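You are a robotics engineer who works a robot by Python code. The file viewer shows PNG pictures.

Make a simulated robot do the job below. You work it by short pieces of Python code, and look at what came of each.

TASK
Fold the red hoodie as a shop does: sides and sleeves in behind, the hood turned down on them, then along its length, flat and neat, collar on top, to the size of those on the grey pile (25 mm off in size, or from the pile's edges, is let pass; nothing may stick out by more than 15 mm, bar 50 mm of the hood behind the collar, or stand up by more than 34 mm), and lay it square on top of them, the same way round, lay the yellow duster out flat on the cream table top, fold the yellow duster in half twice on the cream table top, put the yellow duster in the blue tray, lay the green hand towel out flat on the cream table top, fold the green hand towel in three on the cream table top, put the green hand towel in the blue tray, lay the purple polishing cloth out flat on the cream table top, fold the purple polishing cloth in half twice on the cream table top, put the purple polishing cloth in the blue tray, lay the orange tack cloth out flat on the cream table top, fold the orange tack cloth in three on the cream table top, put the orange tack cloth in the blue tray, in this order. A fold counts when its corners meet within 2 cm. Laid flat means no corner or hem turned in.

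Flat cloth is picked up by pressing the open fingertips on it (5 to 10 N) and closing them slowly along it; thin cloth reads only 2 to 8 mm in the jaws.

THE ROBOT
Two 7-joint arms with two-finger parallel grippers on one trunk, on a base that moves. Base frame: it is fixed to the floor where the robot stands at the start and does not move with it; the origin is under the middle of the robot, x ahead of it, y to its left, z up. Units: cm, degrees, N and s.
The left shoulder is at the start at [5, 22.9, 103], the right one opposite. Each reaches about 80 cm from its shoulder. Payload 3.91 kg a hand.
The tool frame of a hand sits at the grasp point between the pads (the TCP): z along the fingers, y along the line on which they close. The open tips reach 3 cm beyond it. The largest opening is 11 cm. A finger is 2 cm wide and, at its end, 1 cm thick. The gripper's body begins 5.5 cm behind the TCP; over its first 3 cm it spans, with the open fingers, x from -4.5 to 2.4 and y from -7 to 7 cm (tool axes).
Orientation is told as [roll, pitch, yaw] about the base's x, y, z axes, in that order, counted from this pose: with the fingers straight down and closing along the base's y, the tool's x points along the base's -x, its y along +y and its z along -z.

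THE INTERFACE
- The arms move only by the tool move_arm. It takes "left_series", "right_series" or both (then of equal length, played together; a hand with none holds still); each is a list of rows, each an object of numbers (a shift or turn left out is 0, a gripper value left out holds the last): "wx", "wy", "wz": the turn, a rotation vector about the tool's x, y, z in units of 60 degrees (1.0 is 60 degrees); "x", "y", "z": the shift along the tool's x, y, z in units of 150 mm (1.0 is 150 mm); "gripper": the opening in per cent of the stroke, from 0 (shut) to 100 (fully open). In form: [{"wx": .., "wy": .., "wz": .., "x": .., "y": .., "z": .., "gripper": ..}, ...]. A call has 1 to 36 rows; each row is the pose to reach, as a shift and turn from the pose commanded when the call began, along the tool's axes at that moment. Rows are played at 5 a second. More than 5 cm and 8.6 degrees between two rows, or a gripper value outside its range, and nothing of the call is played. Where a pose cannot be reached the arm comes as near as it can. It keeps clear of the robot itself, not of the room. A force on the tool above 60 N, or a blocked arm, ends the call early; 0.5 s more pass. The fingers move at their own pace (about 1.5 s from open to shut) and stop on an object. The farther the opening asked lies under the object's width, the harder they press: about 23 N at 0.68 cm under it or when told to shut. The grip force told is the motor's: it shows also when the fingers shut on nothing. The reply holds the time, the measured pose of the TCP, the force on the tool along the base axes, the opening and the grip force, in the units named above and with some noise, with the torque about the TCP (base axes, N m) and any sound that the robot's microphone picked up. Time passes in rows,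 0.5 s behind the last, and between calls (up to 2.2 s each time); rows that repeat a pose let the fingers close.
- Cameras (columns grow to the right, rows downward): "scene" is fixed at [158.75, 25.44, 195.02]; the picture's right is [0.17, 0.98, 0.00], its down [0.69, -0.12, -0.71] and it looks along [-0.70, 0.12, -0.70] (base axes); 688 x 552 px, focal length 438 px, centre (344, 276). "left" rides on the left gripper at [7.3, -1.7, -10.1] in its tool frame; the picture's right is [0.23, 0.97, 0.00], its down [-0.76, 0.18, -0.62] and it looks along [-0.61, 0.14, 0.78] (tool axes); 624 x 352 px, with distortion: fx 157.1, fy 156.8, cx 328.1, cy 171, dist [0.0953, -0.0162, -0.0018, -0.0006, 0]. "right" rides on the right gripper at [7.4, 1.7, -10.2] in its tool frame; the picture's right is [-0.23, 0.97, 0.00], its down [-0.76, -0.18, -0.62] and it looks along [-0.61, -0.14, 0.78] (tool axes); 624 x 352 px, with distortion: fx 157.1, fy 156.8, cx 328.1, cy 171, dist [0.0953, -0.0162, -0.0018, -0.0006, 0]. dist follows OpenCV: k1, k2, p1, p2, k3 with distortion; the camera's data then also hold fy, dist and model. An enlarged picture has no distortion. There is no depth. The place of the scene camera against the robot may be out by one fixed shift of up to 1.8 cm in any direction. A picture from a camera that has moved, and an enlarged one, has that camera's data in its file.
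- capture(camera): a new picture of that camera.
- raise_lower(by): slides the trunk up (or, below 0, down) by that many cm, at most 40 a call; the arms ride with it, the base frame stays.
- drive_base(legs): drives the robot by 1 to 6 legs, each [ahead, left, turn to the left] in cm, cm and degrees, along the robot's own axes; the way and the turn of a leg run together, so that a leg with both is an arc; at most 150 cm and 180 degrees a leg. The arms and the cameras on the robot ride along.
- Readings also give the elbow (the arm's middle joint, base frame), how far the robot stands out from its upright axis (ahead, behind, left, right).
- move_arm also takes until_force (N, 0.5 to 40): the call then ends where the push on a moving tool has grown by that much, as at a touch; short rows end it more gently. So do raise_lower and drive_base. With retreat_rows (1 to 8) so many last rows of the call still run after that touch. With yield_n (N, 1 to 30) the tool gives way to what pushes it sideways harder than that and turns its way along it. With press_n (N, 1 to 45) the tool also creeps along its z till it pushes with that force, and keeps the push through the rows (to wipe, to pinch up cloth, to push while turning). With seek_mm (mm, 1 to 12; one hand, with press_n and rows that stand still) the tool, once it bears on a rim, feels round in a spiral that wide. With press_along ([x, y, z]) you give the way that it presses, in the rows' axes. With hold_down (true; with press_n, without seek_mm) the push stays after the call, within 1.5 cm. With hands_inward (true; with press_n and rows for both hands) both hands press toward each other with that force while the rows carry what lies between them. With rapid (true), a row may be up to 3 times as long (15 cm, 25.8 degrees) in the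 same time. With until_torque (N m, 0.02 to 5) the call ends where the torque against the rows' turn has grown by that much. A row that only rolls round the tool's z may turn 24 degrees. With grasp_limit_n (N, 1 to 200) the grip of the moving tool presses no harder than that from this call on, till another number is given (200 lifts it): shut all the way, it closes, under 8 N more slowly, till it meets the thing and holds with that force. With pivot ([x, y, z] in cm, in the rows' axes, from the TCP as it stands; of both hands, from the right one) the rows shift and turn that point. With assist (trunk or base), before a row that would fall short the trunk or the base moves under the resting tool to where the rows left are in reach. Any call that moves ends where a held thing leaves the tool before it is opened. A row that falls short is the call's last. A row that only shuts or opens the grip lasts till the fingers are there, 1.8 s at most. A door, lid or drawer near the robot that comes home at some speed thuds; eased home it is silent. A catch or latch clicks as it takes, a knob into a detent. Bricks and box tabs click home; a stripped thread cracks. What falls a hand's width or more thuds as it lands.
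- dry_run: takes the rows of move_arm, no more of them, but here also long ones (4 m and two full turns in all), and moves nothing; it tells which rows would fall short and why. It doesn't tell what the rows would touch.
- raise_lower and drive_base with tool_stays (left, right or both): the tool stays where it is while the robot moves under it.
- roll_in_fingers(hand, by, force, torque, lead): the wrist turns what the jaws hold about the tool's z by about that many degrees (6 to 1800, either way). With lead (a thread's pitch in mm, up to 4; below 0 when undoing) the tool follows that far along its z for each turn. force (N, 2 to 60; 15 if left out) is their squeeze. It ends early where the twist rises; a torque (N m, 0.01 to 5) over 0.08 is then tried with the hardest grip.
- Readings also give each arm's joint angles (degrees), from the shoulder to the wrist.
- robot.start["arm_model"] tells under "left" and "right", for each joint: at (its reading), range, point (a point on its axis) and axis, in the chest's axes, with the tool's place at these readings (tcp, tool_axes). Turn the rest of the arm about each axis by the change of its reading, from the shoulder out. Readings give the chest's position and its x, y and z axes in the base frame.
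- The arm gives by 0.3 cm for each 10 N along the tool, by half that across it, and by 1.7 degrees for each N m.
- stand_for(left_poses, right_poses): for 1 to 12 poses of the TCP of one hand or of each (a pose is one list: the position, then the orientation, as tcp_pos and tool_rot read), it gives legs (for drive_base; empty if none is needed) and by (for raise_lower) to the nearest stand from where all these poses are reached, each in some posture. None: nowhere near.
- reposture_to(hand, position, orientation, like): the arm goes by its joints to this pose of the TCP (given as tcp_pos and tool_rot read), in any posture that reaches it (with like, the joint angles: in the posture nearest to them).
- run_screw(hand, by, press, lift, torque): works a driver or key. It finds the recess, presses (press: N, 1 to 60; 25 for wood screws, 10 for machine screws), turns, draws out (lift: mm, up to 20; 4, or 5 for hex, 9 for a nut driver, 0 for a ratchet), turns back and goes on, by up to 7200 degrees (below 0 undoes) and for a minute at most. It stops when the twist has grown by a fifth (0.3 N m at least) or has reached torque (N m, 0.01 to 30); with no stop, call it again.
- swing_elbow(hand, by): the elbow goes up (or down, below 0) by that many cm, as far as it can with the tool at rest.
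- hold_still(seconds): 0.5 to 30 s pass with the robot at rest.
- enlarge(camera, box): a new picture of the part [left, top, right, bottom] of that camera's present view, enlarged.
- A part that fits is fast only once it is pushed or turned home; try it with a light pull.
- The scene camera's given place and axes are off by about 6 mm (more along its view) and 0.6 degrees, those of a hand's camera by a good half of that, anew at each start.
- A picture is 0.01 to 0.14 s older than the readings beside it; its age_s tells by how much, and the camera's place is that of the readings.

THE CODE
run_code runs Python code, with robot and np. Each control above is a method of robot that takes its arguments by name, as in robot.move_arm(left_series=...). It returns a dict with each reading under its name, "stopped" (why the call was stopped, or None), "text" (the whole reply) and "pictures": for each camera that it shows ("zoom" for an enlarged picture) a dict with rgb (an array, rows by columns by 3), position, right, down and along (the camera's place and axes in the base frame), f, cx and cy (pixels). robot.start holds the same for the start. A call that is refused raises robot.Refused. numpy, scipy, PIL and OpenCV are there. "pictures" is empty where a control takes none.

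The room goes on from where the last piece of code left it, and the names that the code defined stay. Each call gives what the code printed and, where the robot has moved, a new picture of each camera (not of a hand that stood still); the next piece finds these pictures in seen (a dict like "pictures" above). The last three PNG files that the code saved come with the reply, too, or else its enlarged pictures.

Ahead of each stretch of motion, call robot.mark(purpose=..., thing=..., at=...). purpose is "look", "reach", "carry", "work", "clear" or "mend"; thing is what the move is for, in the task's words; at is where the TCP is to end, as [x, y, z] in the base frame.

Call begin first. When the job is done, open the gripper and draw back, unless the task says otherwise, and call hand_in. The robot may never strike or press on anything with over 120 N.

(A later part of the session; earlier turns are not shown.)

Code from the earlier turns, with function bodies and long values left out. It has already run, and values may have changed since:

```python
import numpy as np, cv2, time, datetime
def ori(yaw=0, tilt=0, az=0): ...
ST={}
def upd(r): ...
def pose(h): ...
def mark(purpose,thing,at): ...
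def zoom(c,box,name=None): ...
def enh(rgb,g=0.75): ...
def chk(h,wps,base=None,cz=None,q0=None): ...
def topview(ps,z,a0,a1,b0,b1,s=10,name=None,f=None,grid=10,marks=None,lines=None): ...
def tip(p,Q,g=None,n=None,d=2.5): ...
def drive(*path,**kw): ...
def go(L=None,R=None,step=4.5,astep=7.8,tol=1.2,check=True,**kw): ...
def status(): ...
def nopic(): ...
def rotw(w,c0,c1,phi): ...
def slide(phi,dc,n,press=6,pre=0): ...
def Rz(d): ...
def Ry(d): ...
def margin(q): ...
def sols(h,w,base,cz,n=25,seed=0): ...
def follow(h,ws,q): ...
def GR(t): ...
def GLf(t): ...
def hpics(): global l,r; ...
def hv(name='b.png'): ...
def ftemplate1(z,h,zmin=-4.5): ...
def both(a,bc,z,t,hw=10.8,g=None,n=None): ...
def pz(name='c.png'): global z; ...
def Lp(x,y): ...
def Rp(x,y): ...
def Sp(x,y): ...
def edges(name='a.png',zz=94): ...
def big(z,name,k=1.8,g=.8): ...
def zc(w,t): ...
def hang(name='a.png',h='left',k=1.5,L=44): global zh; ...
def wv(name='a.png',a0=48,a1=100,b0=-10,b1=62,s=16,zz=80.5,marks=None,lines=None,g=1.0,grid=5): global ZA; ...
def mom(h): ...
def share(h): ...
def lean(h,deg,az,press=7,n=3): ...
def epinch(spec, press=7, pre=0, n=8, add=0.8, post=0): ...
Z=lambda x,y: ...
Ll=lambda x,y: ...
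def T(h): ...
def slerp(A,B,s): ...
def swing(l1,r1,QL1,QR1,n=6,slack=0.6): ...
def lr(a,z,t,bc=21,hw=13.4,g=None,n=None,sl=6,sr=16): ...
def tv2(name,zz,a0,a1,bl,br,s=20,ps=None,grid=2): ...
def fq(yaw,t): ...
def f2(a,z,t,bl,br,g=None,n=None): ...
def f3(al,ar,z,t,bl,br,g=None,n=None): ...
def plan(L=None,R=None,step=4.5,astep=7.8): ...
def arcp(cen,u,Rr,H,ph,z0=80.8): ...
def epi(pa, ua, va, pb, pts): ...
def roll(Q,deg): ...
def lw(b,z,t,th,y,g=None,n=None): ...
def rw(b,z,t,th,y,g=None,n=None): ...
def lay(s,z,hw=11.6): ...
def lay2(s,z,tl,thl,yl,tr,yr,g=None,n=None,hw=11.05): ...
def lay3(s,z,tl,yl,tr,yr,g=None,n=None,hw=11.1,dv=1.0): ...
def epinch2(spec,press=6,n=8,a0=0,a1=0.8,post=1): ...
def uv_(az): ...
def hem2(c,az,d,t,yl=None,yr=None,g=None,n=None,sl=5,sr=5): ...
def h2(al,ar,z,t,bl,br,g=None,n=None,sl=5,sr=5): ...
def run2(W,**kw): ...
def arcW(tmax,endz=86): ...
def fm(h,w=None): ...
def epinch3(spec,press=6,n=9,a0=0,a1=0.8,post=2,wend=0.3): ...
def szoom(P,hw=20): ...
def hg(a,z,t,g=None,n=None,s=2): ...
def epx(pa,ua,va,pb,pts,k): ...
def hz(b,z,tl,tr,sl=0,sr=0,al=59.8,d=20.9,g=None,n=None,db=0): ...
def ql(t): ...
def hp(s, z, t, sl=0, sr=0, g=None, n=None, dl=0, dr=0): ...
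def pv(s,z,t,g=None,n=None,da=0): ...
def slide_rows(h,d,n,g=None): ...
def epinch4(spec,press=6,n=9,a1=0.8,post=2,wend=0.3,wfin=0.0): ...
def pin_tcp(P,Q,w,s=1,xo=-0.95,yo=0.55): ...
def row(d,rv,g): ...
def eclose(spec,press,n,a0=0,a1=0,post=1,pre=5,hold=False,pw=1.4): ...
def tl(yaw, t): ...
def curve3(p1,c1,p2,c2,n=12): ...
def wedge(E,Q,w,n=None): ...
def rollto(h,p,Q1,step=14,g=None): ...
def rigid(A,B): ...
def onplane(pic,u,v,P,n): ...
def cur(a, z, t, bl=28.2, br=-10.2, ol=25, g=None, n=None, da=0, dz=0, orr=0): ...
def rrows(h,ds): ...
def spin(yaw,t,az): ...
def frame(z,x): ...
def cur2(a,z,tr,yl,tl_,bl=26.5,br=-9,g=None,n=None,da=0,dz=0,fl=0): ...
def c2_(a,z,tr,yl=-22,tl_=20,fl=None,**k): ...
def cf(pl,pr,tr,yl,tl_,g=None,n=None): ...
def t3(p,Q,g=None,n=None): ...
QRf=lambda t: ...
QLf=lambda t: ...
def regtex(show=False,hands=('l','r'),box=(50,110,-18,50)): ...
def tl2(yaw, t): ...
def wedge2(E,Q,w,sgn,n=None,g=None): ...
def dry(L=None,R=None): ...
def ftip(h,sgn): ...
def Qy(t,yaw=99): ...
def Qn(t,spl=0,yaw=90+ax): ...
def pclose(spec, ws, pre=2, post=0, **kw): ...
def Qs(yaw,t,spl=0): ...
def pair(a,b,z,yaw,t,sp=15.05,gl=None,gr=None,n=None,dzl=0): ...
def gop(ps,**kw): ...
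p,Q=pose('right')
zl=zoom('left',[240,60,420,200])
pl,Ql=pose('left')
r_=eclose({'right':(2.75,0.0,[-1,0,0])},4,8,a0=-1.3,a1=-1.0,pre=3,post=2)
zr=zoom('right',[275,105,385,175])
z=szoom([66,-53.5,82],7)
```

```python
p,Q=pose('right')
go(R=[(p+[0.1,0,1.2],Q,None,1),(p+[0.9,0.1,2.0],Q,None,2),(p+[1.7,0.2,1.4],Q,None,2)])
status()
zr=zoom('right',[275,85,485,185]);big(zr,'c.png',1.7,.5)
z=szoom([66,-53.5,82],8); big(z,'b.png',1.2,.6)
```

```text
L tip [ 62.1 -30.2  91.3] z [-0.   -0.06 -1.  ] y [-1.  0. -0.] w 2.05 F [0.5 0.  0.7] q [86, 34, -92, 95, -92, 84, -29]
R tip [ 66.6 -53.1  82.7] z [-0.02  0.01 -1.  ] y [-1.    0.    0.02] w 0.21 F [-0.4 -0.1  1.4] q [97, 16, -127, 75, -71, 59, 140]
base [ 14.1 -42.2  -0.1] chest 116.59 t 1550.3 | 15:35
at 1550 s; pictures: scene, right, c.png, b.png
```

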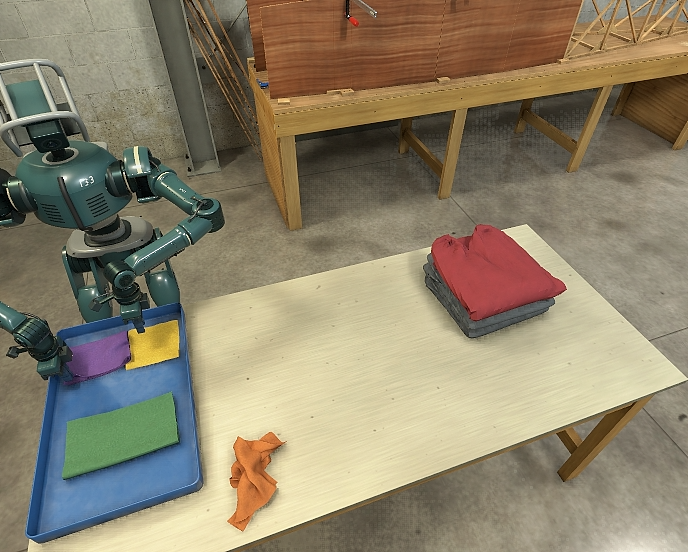

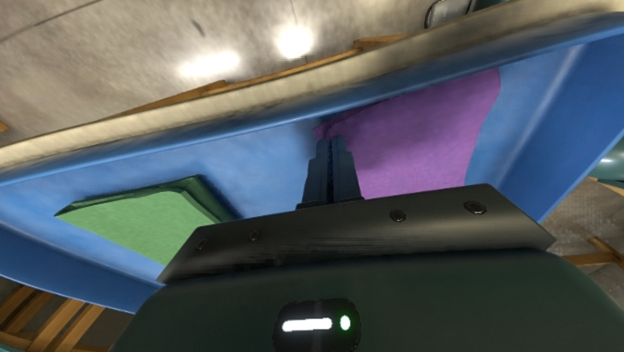

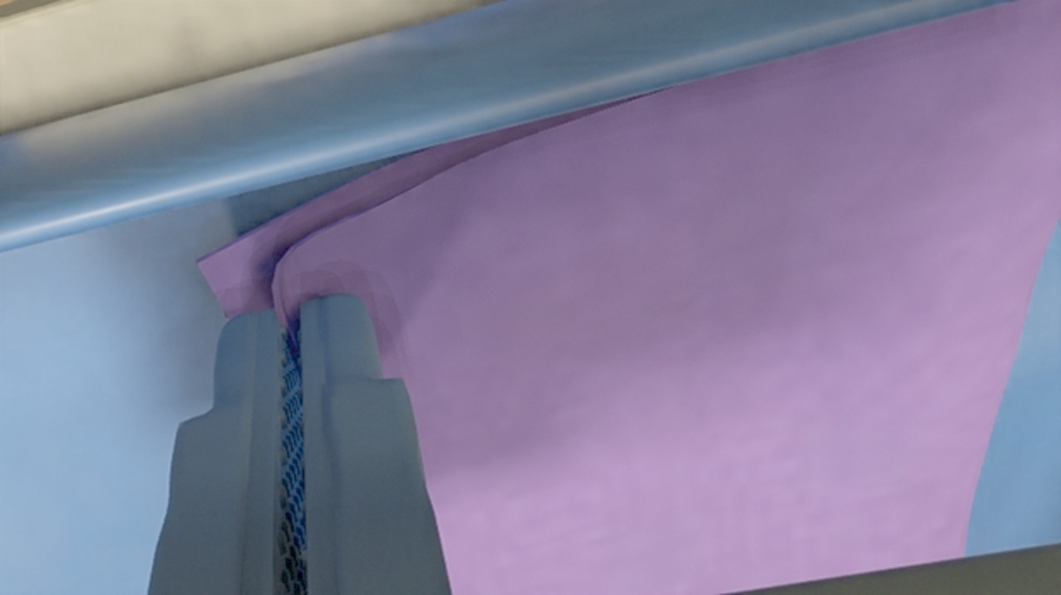

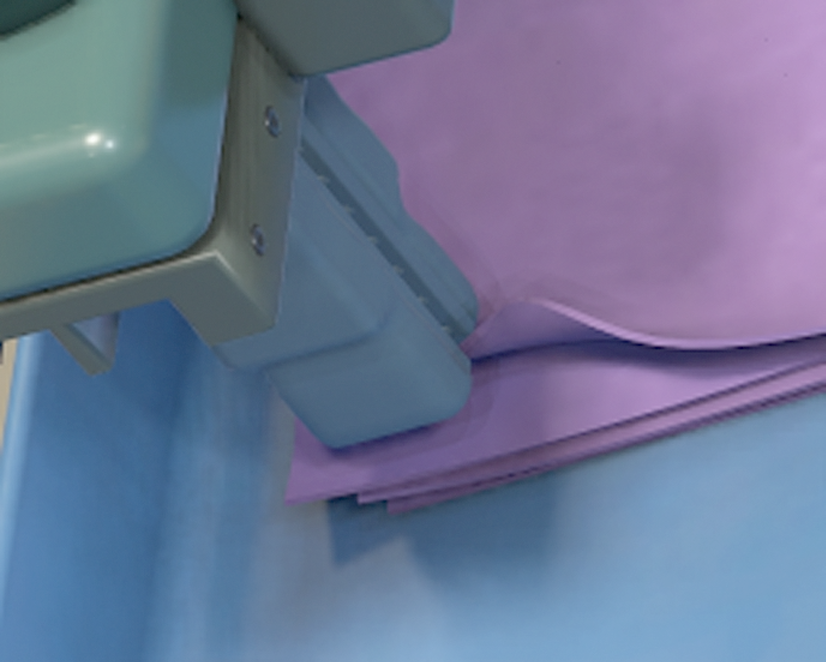

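```python
ER=ftip('right',1)+np.array([-0.1,0,-0.75]);print(ER)
WR=[wedge2(ER,Qs(0,1),0.3,-1,2,0)]
WR[0]=WR[0][:2]+(None,2)
for w,t in((1.1,-3),(2.0,-7),(3.0,-10),(3.7,-10),(3.7,-10)): WR.append(wedge2(ER,Qs(0,t),w,-1,1))
WR.append(wedge2(ER+[0,0,1.6],Qs(0,-8),3.7,-1,2))
WR.append(t3([60.5,-53,87.5],Qs(0,2),2.4,3))
go(R=WR)
status()
zr=zoom('right',[215,65,445,195]);big(zr,'c.png',1.7,.5)
zs=szoom([68,-54.5,82],6); big(zs,'b.png',1.2,.6)
wv('a.png',46,74,-62,-30,s=28,zz=81.8,grid=2);
```

```text
[ 66.29825225 -53.09866726  81.45436394]
L tip [ 62.1 -30.1  91.4] z [-0.   -0.06 -1.  ] y [-1.  0. -0.] w 2.05 F [ 0.1  1.5 -0.2] q [86, 34, -92, 95, -92, 83, -29]
R tip [ 60.3 -53.   87.8] z [-0.03 -0.   -1.  ] y [-1.   -0.    0.03] w 2.38 F [ 0.8 -0.6 -0.1] q [104, 24, -123, 95, -76, 63, 153]
base [ 14.1 -42.2  -0.1] chest 117.02 t 1553.4 | 15:36
at 1553 s; pictures: scene, right, c.png, b.png, a.png
```

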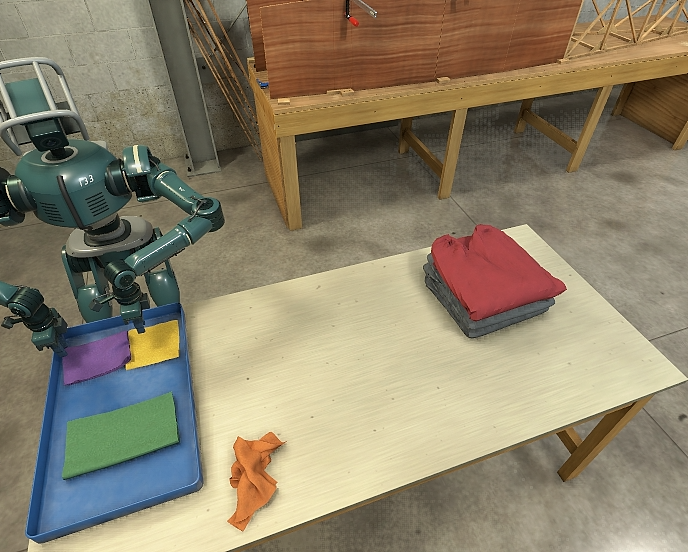

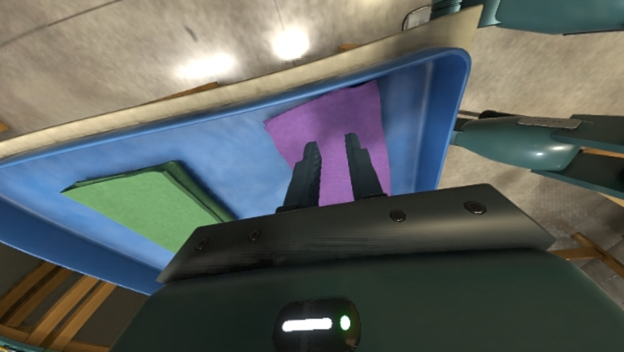

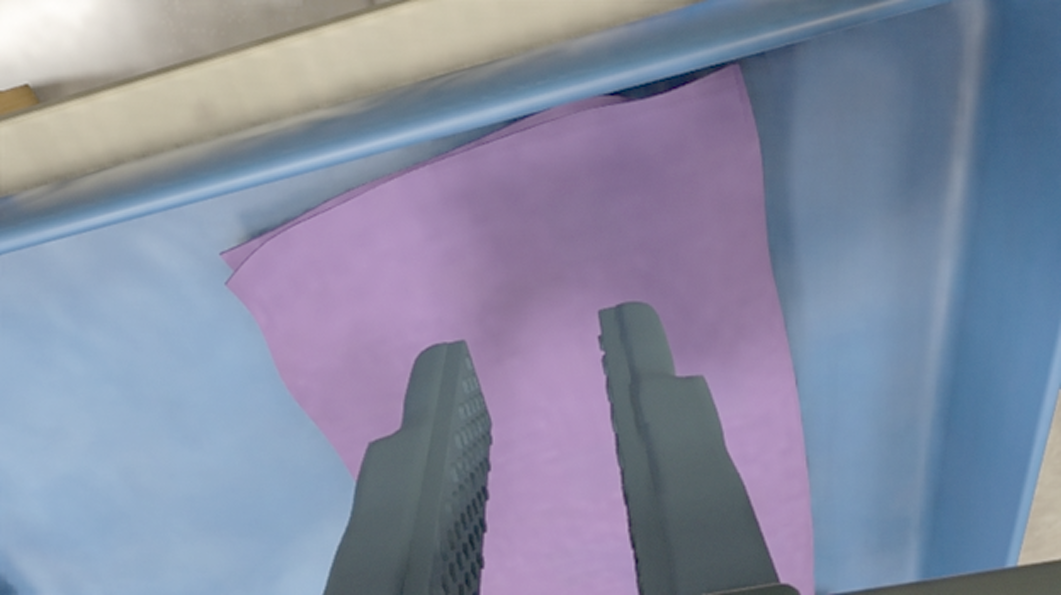

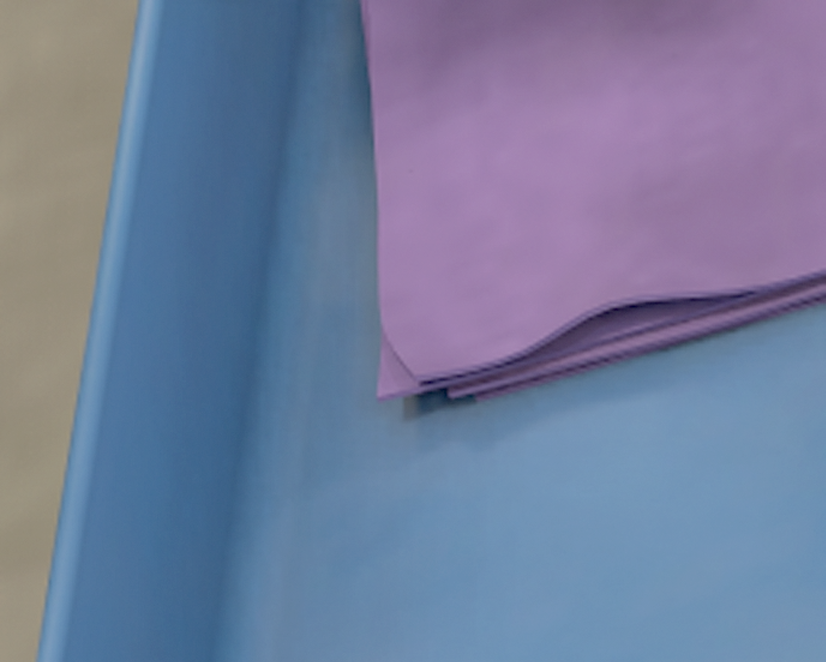

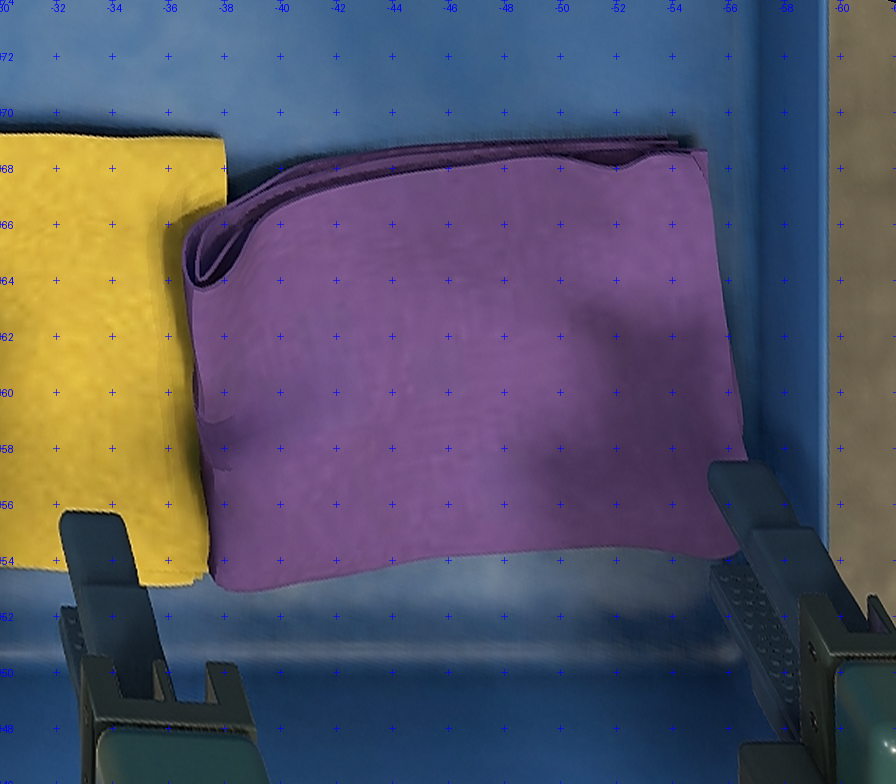

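```python
mark('mend','purple polishing cloth',[55,-52,86])
WR=[t3([60,-58,94],ori(-240,8,0),2.4,4),t3([62,-70,99],ori(-195,20,0),3.5,6)]
WL=[t3([57,-37,91],ori(55,10,0),2.6,4),t3([52.5,-50,88.5],ori(8,26,0),3.0,7)]
print(dry(WL,WR))
chk('left',WL);chk('right',WR)
go(L=WL,R=WR)
status()
hpics()
zl=zoom('left',[225,10,435,160]);big(zl,'c.png',1.7,.5)
```

```text
every row is in reach
l [ 56. -37.  94.] [  89   26  -97  110 -104   83  -40] err 0.0 elbow [ 48.  -8. 116.]
l [ 51. -50.  91.] [  91   -2 -107  107 -118   83  -58] err 0.0 elbow [ 50. -22. 117.]
r [ 60. -58.  97.] [ 115   37 -123  110  -84   64  128] err 0.0 elbow [ 43. -82. 127.]
r [ 61. -70. 102.] [ 125   60 -127  116  -94   65   70] err 0.0 elbow [ 34. -91. 126.]
L tip [ 52.2 -49.9  88.8] z [ 0.44  0.   -0.9 ] y [-0.12  0.99 -0.06] w 3.04 F [-0.2  1.   0.8] q [91, -2, -107, 107, -118, 84, -58]
R tip [ 62.  -69.8  99.6] z [ 0.34 -0.   -0.94] y [-0.24 -0.97 -0.09] w 3.47 F [ 0.3 -0.5 -0.2] q [122, 60, -123, 116, -94, 67, 69]
base [ 14.1 -42.2  -0.1] chest 116.6 t 1556.2 | 15:36
at 1556 s; pictures: scene, right, left, c.png
```

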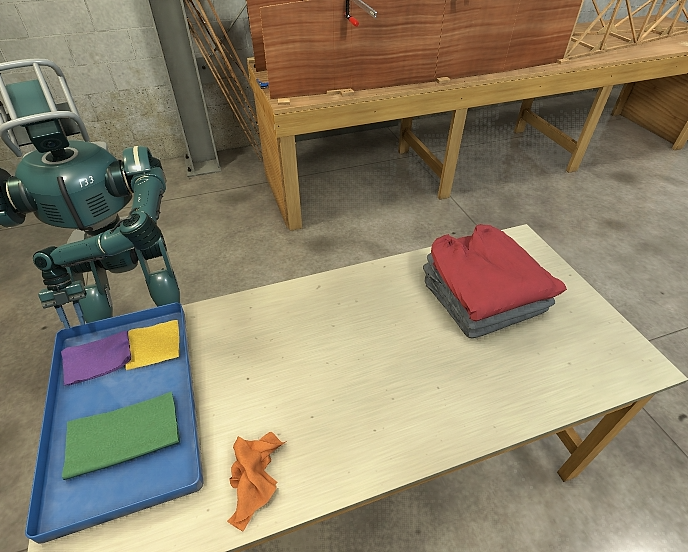

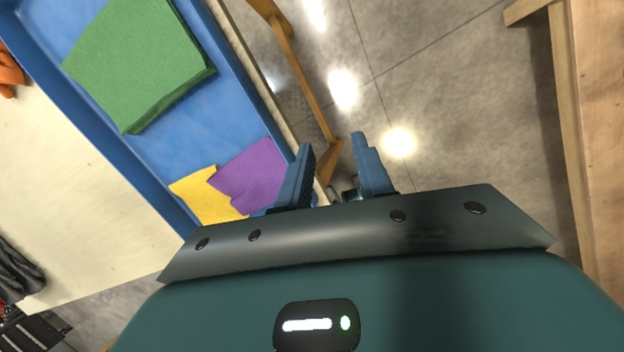

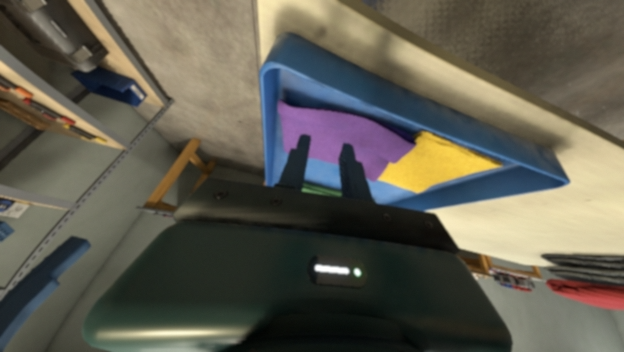

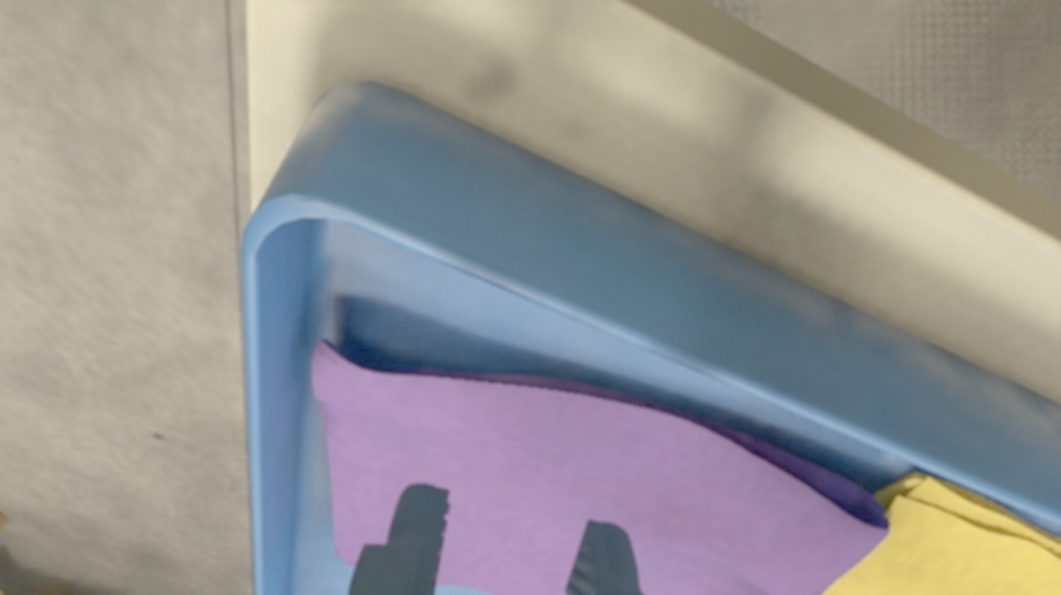

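```python
zl=zoom('left',[268,85,338,125]);big(zl,'c.png',1.7,.45)
topview([zoom('left',[260,75,430,170])],81.3,50,62,-60,-34,s=40,name='a.png',grid=1,f=lambda x:enh(x,.5))
wv('b.png',50,62,-60,-34,s=40,zz=82,grid=1);
```

```text
at 1556 s; pictures: c.png, a.png, b.png
```

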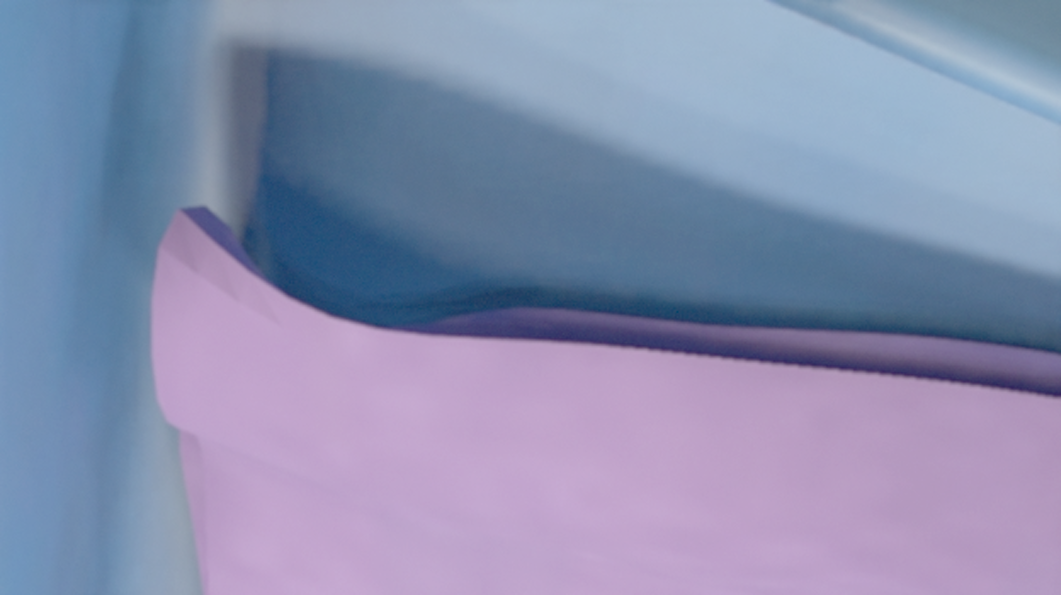

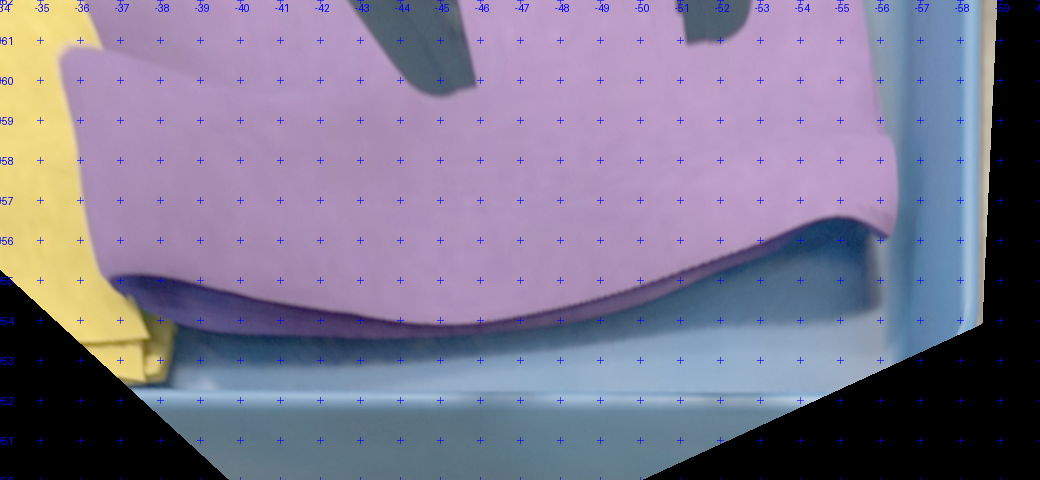

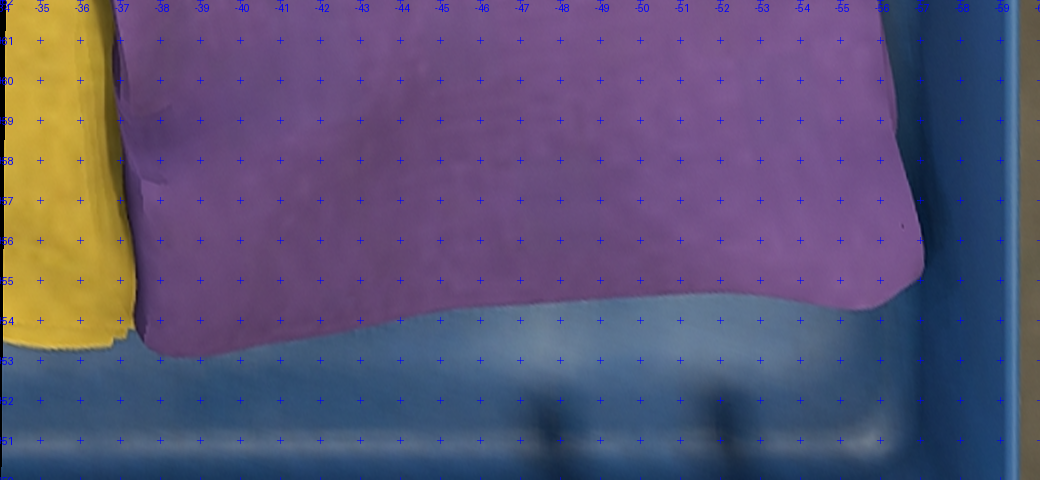

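```python
Qf=ori(8,14,0)
go(L=[t3([56.0,-51.7,85.5],ori(8,17,0),1.0,3),t3([56.8,-52.0,83.5],Qf,1.0,2),t3([56.6,-52.0,81.3],Qf,1.0,4)])
r_=upd(robot.move_arm(left_series=[{}]*3,press_n=6))
status()
zl=zoom('left',[255,75,405,165]);big(zl,'c.png',1.7,.45)
wv('b.png',50,72,-60,-34,s=36,zz=81.6,grid=1);
```

```text
L tip [ 56.6 -52.   81.5] z [ 0.24 -0.   -0.97] y [-0.14  0.99 -0.04] w 0.91 F [-1.3  1.2  4.7] q [82, -4, -108, 84, -111, 73, -77]
R tip [ 61.8 -69.9  99.5] z [ 0.34 -0.   -0.94] y [-0.24 -0.97 -0.09] w 3.47 F [-0.4  0.2  0.1] q [122, 60, -123, 116, -94, 68, 70]
base [ 14.1 -42.2  -0.1] chest 116.6 t 1559.4 | 15:37
at 1559 s; pictures: scene, left, c.png, b.png
```

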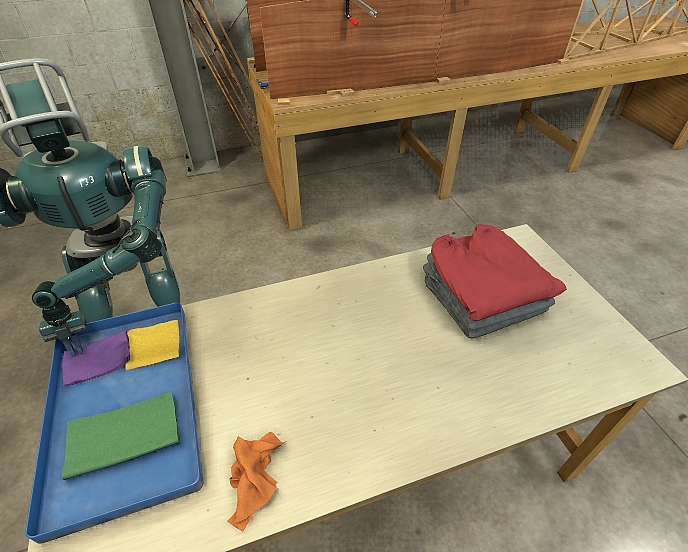

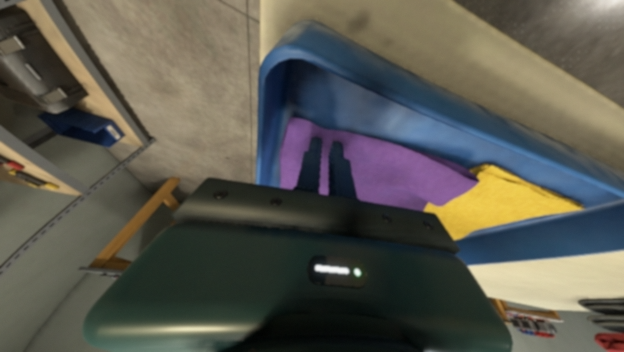

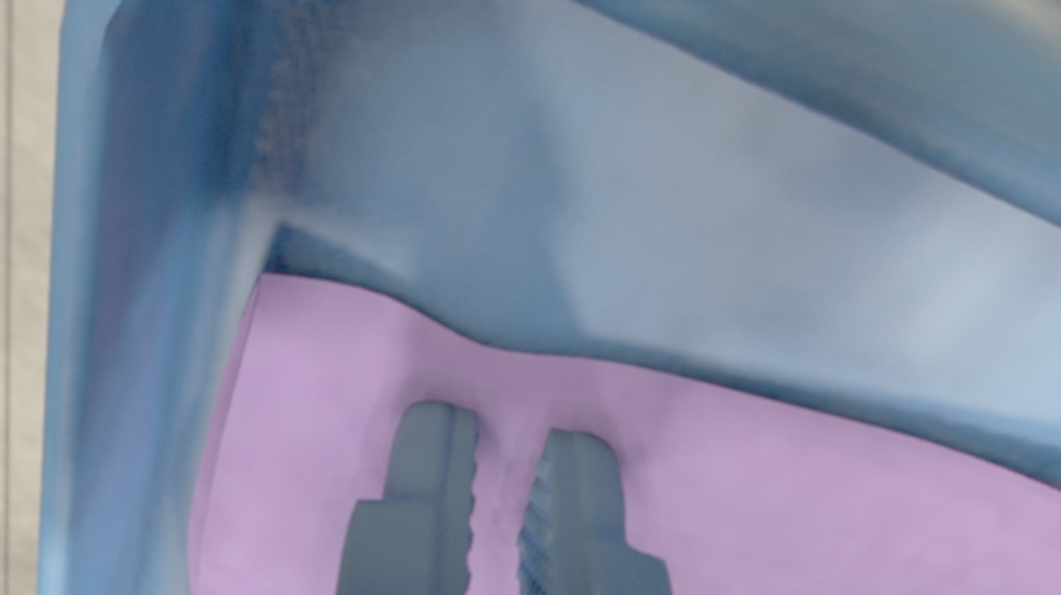

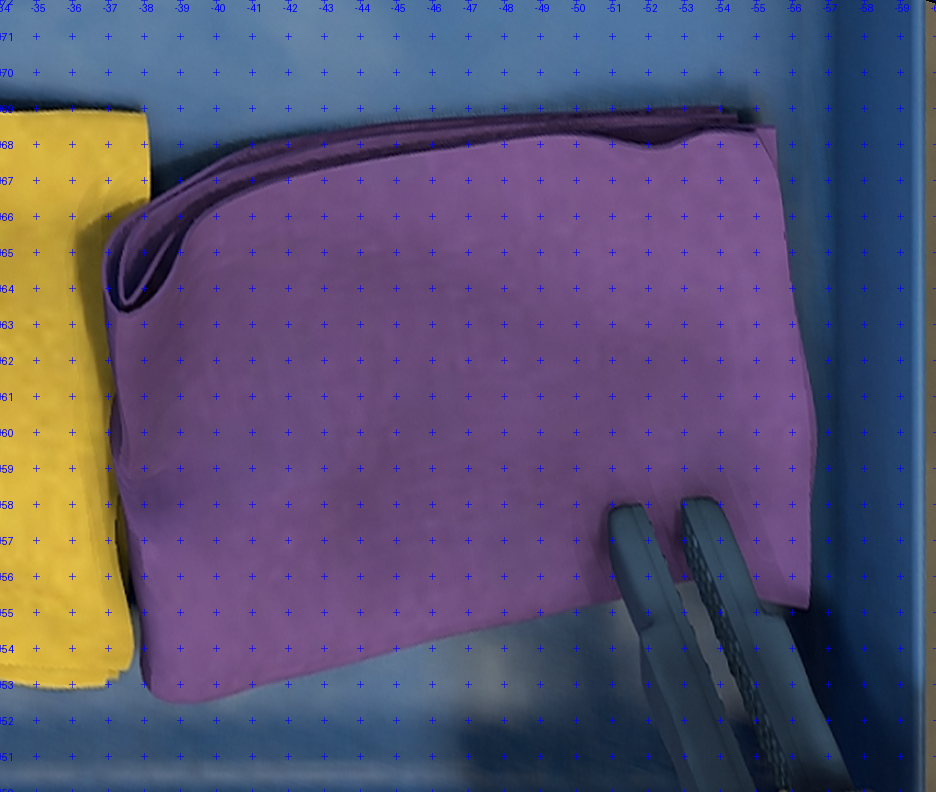

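```python
mark('clear','purple polishing cloth',[52,-46,92])
go(L=[t3([56.3,-52.0,84],Qf,1.0,2),t3([52,-48,89.5],ori(10,30,0),3.0,4)])
status()
hpics()
zl=zoom('left',[250,75,420,170]);big(zl,'c.png',1.7,.45)
topview([zl],81.3,50,62,-60,-34,s=40,name='a.png',grid=1,f=lambda x:enh(x,.5))
wv('b.png',48,74,-60,-18,s=24,zz=81.8,grid=2);
```

```text
L tip [ 52.  -48.   89.7] z [ 0.5  -0.   -0.86] y [-0.15  0.99 -0.09] w 3.03 F [0.2 0.1 0.6] q [93, 1, -108, 113, -122, 85, -52]
R tip [ 61.8 -69.9  99.5] z [ 0.34 -0.   -0.94] y [-0.24 -0.97 -0.09] w 3.47 F [ 0.2  0.7 -0.2] q [122, 60, -123, 116, -94, 68, 70]
base [ 14.1 -42.2  -0.1] chest 116.59 t 1561.1 | 15:38
at 1561 s; pictures: scene, left, c.png, a.png, b.png
```

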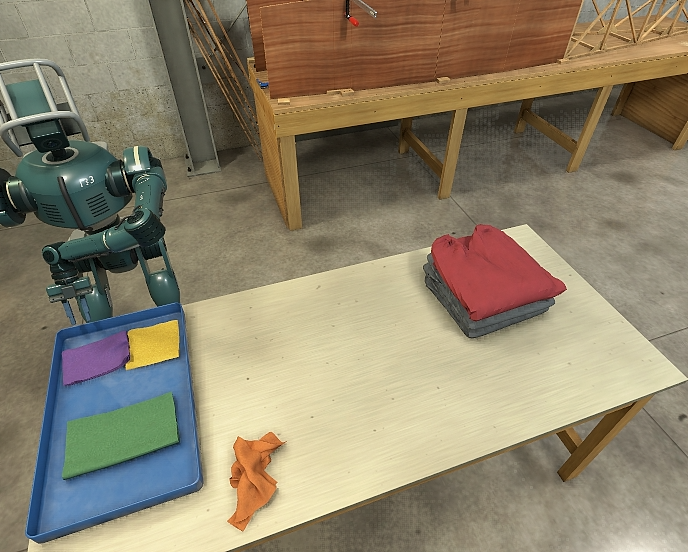

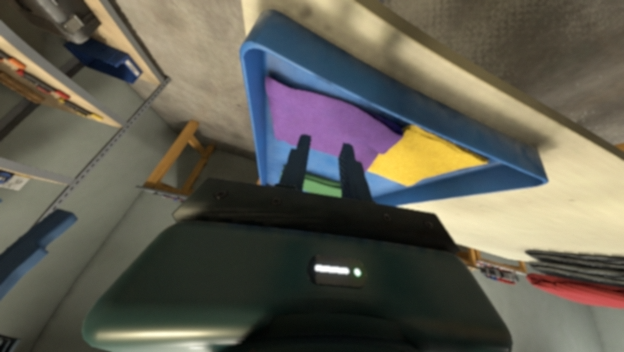

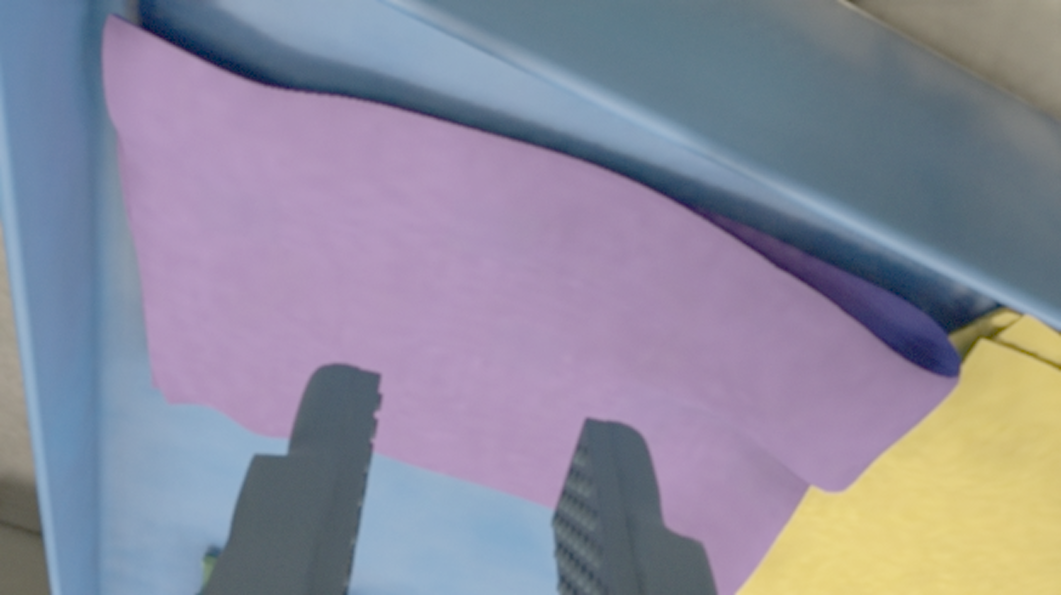

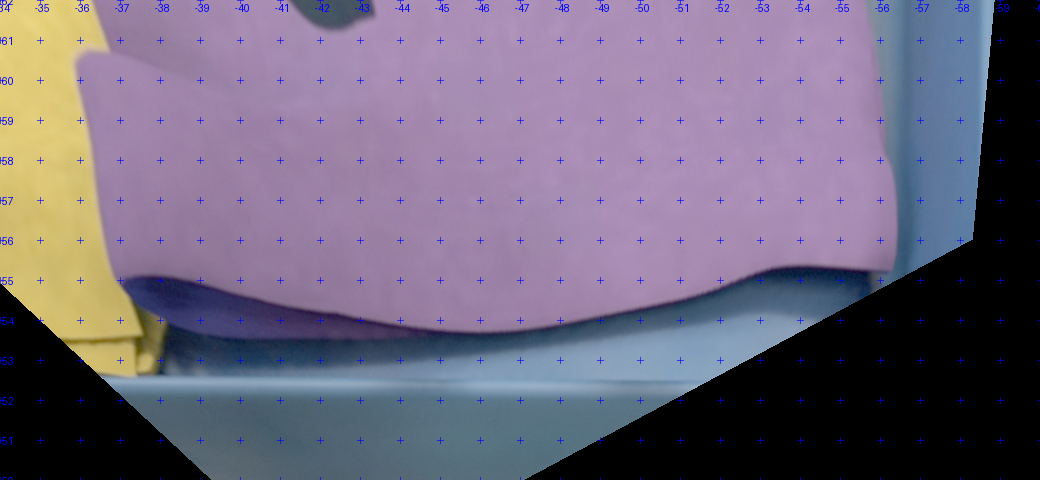

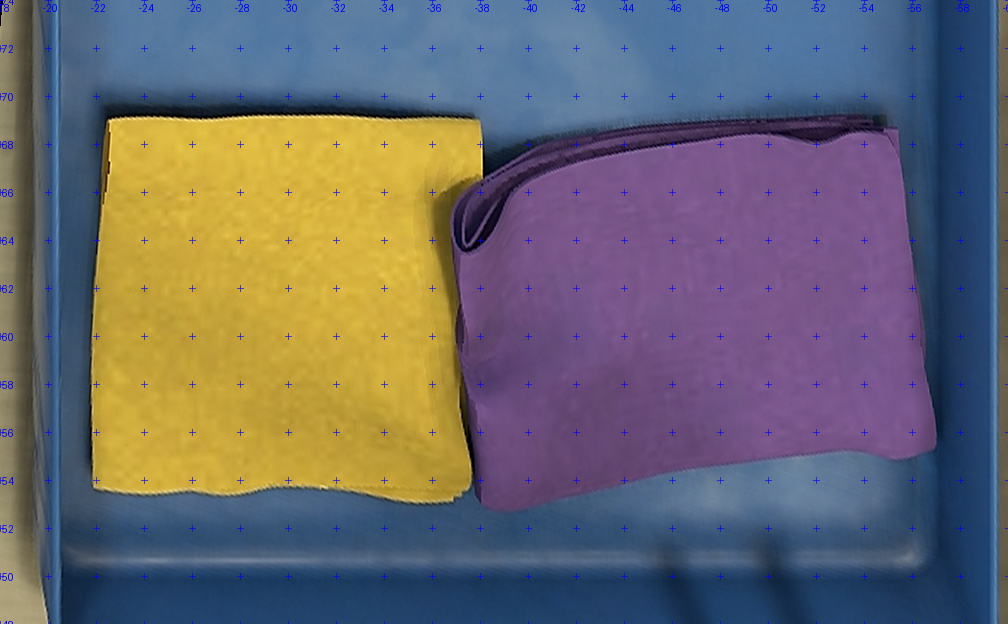

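```python
wv('a.png',96,128,-20,8,s=32,zz=81.2,grid=2,g=0.8)
z=szoom([104,-4,81.5],24); big(z,'b.png',1.5,.7)
z=szoom([118,-8,81.5],28); big(z,'c.png',1.5,.7)
```

```text
at 1561 s; pictures: a.png, b.png, c.png
```

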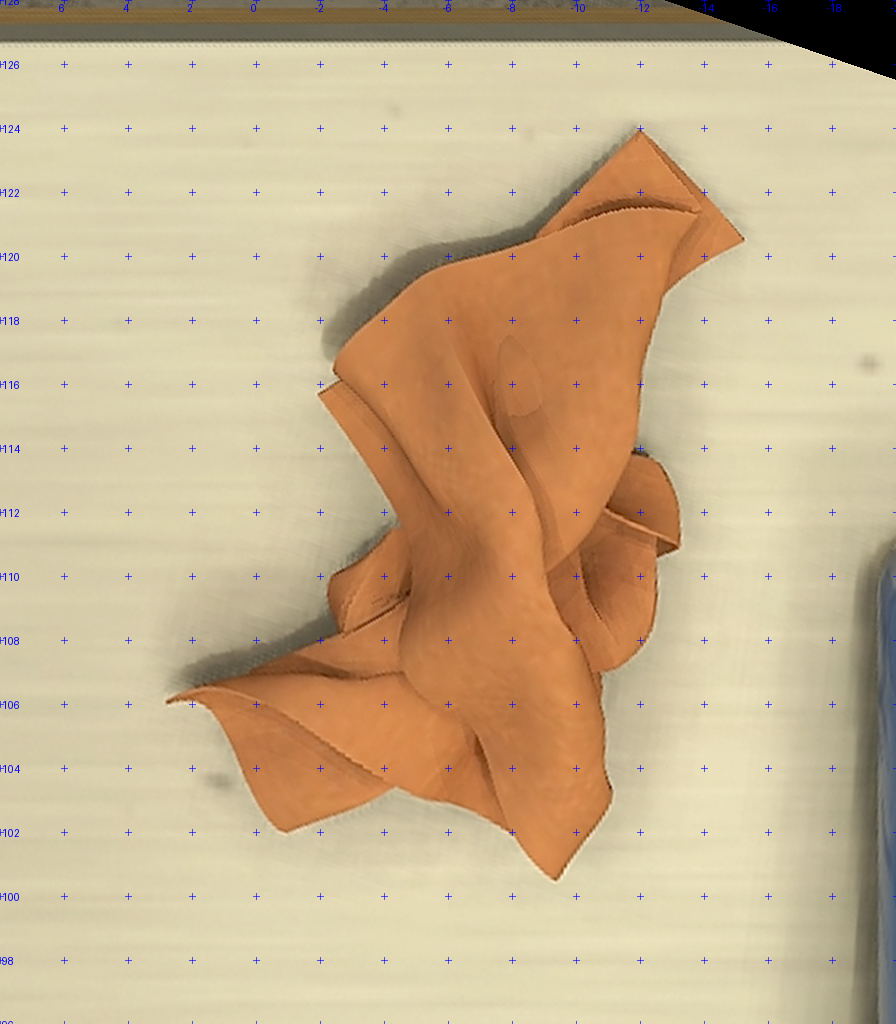

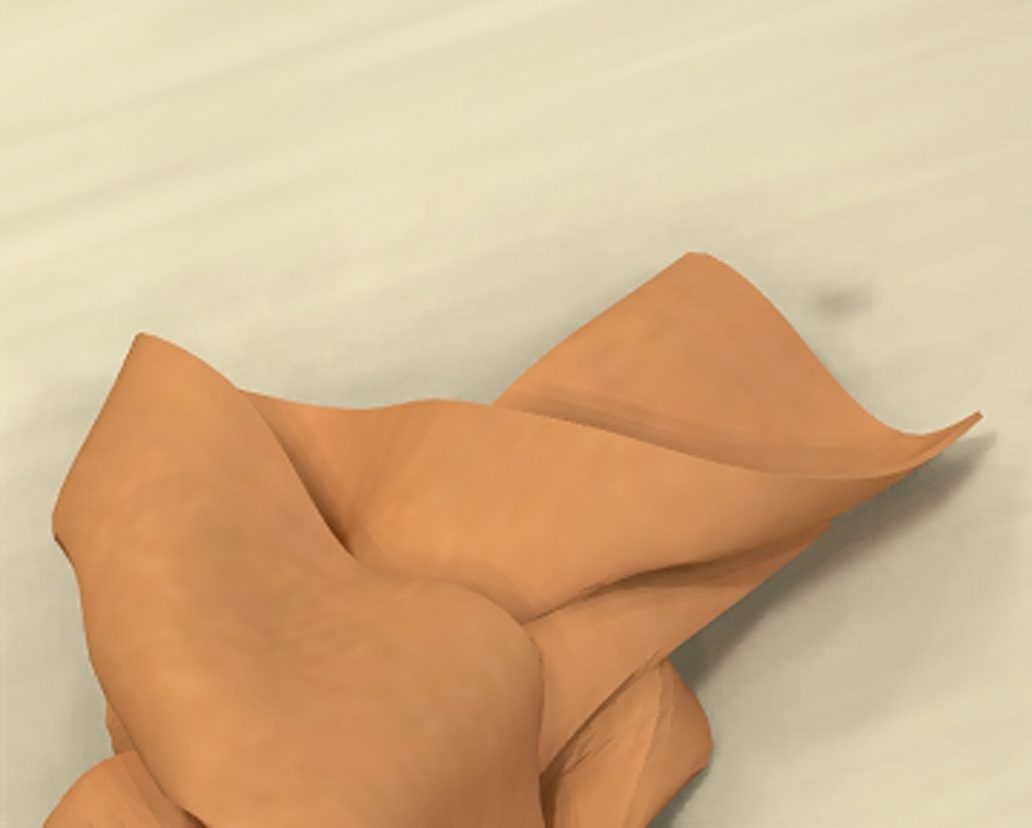

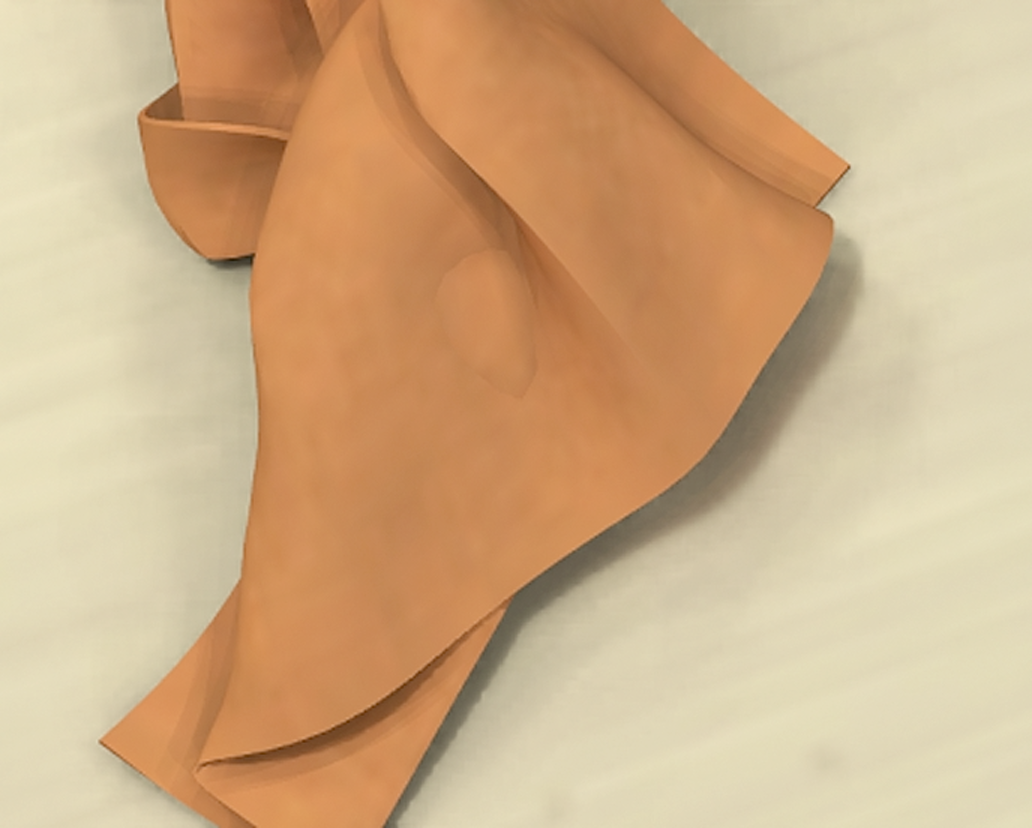

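```python
mark('reach','orange tack cloth',[102,-5,84])
drive([15.5,-14,0],[27.5,13,0])
status()
WR=[tip([88,-10,94],ori(-187,40,0),5,5),tip([101.5,-5,88],ori(180,56,0),5,5)]
WL=[tip([66,20,94],ori(35,22,-30),3,5),tip([66,40,96],ori(60,25,-90),4,5)]
chk('right',WR+[tip([104.5,-5,82],ori(180,56,0))]);print(dry(WL,WR))
go(L=WL,R=WR)
status()
hpics()
zr=zoom('right',[205,20,445,190]);big(zr,'c.png',1.7,.7)
wv('a.png',92,128,-22,12,s=26,zz=80.3,grid=2,g=0.8);
```

```text
L tip [65.1  7.3 89.7] z [ 0.5   0.   -0.87] y [-0.15  0.98 -0.09] w 3.03 F [0.7 0.2 0.6] q [93, 0, -108, 113, -122, 85, -52]
R tip [ 75.3 -14.5  99.5] z [ 0.34 -0.   -0.94] y [-0.24 -0.97 -0.09] w 3.47 F [-0.2  0.   0.2] q [122, 60, -123, 116, -94, 68, 70]
base [27.4 13.2 -0.2] chest 116.62 t 1566.7 | 15:38
r [ 86. -10.  96.] [ 105   45 -121  100 -125   49   81] err 0.0 elbow [ 55. -30. 122.]
r [99. -5. 89.] [  86   23 -118   63 -149   34   90] err 0.0 elbow [ 62. -20. 114.]
r [102.  -5.  83.] [  76   12 -119   39 -146   22   86] err 0.0 elbow [ 62. -15. 108.]
every row is in reach
L tip [66.1 40.2 96.2] z [-0.   -0.42 -0.91] y [-0.86  0.46 -0.21] w 4.01 F [-0.  -0.3  0.7] q [90, 77, -92, 114, -70, 73, -86]
R tip [101.5  -4.9  88.3] z [ 0.83 -0.   -0.56] y [-0. -1.  0.] w 4.96 F [-0.4  0.5 -0.3] q [88, 22, -121, 63, -148, 33, 92]
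base [27.4 13.2 -0.1] chest 116.93 t 1569.8 | 15:38
at 1570 s; pictures: scene, right, left, c.png, a.png
```

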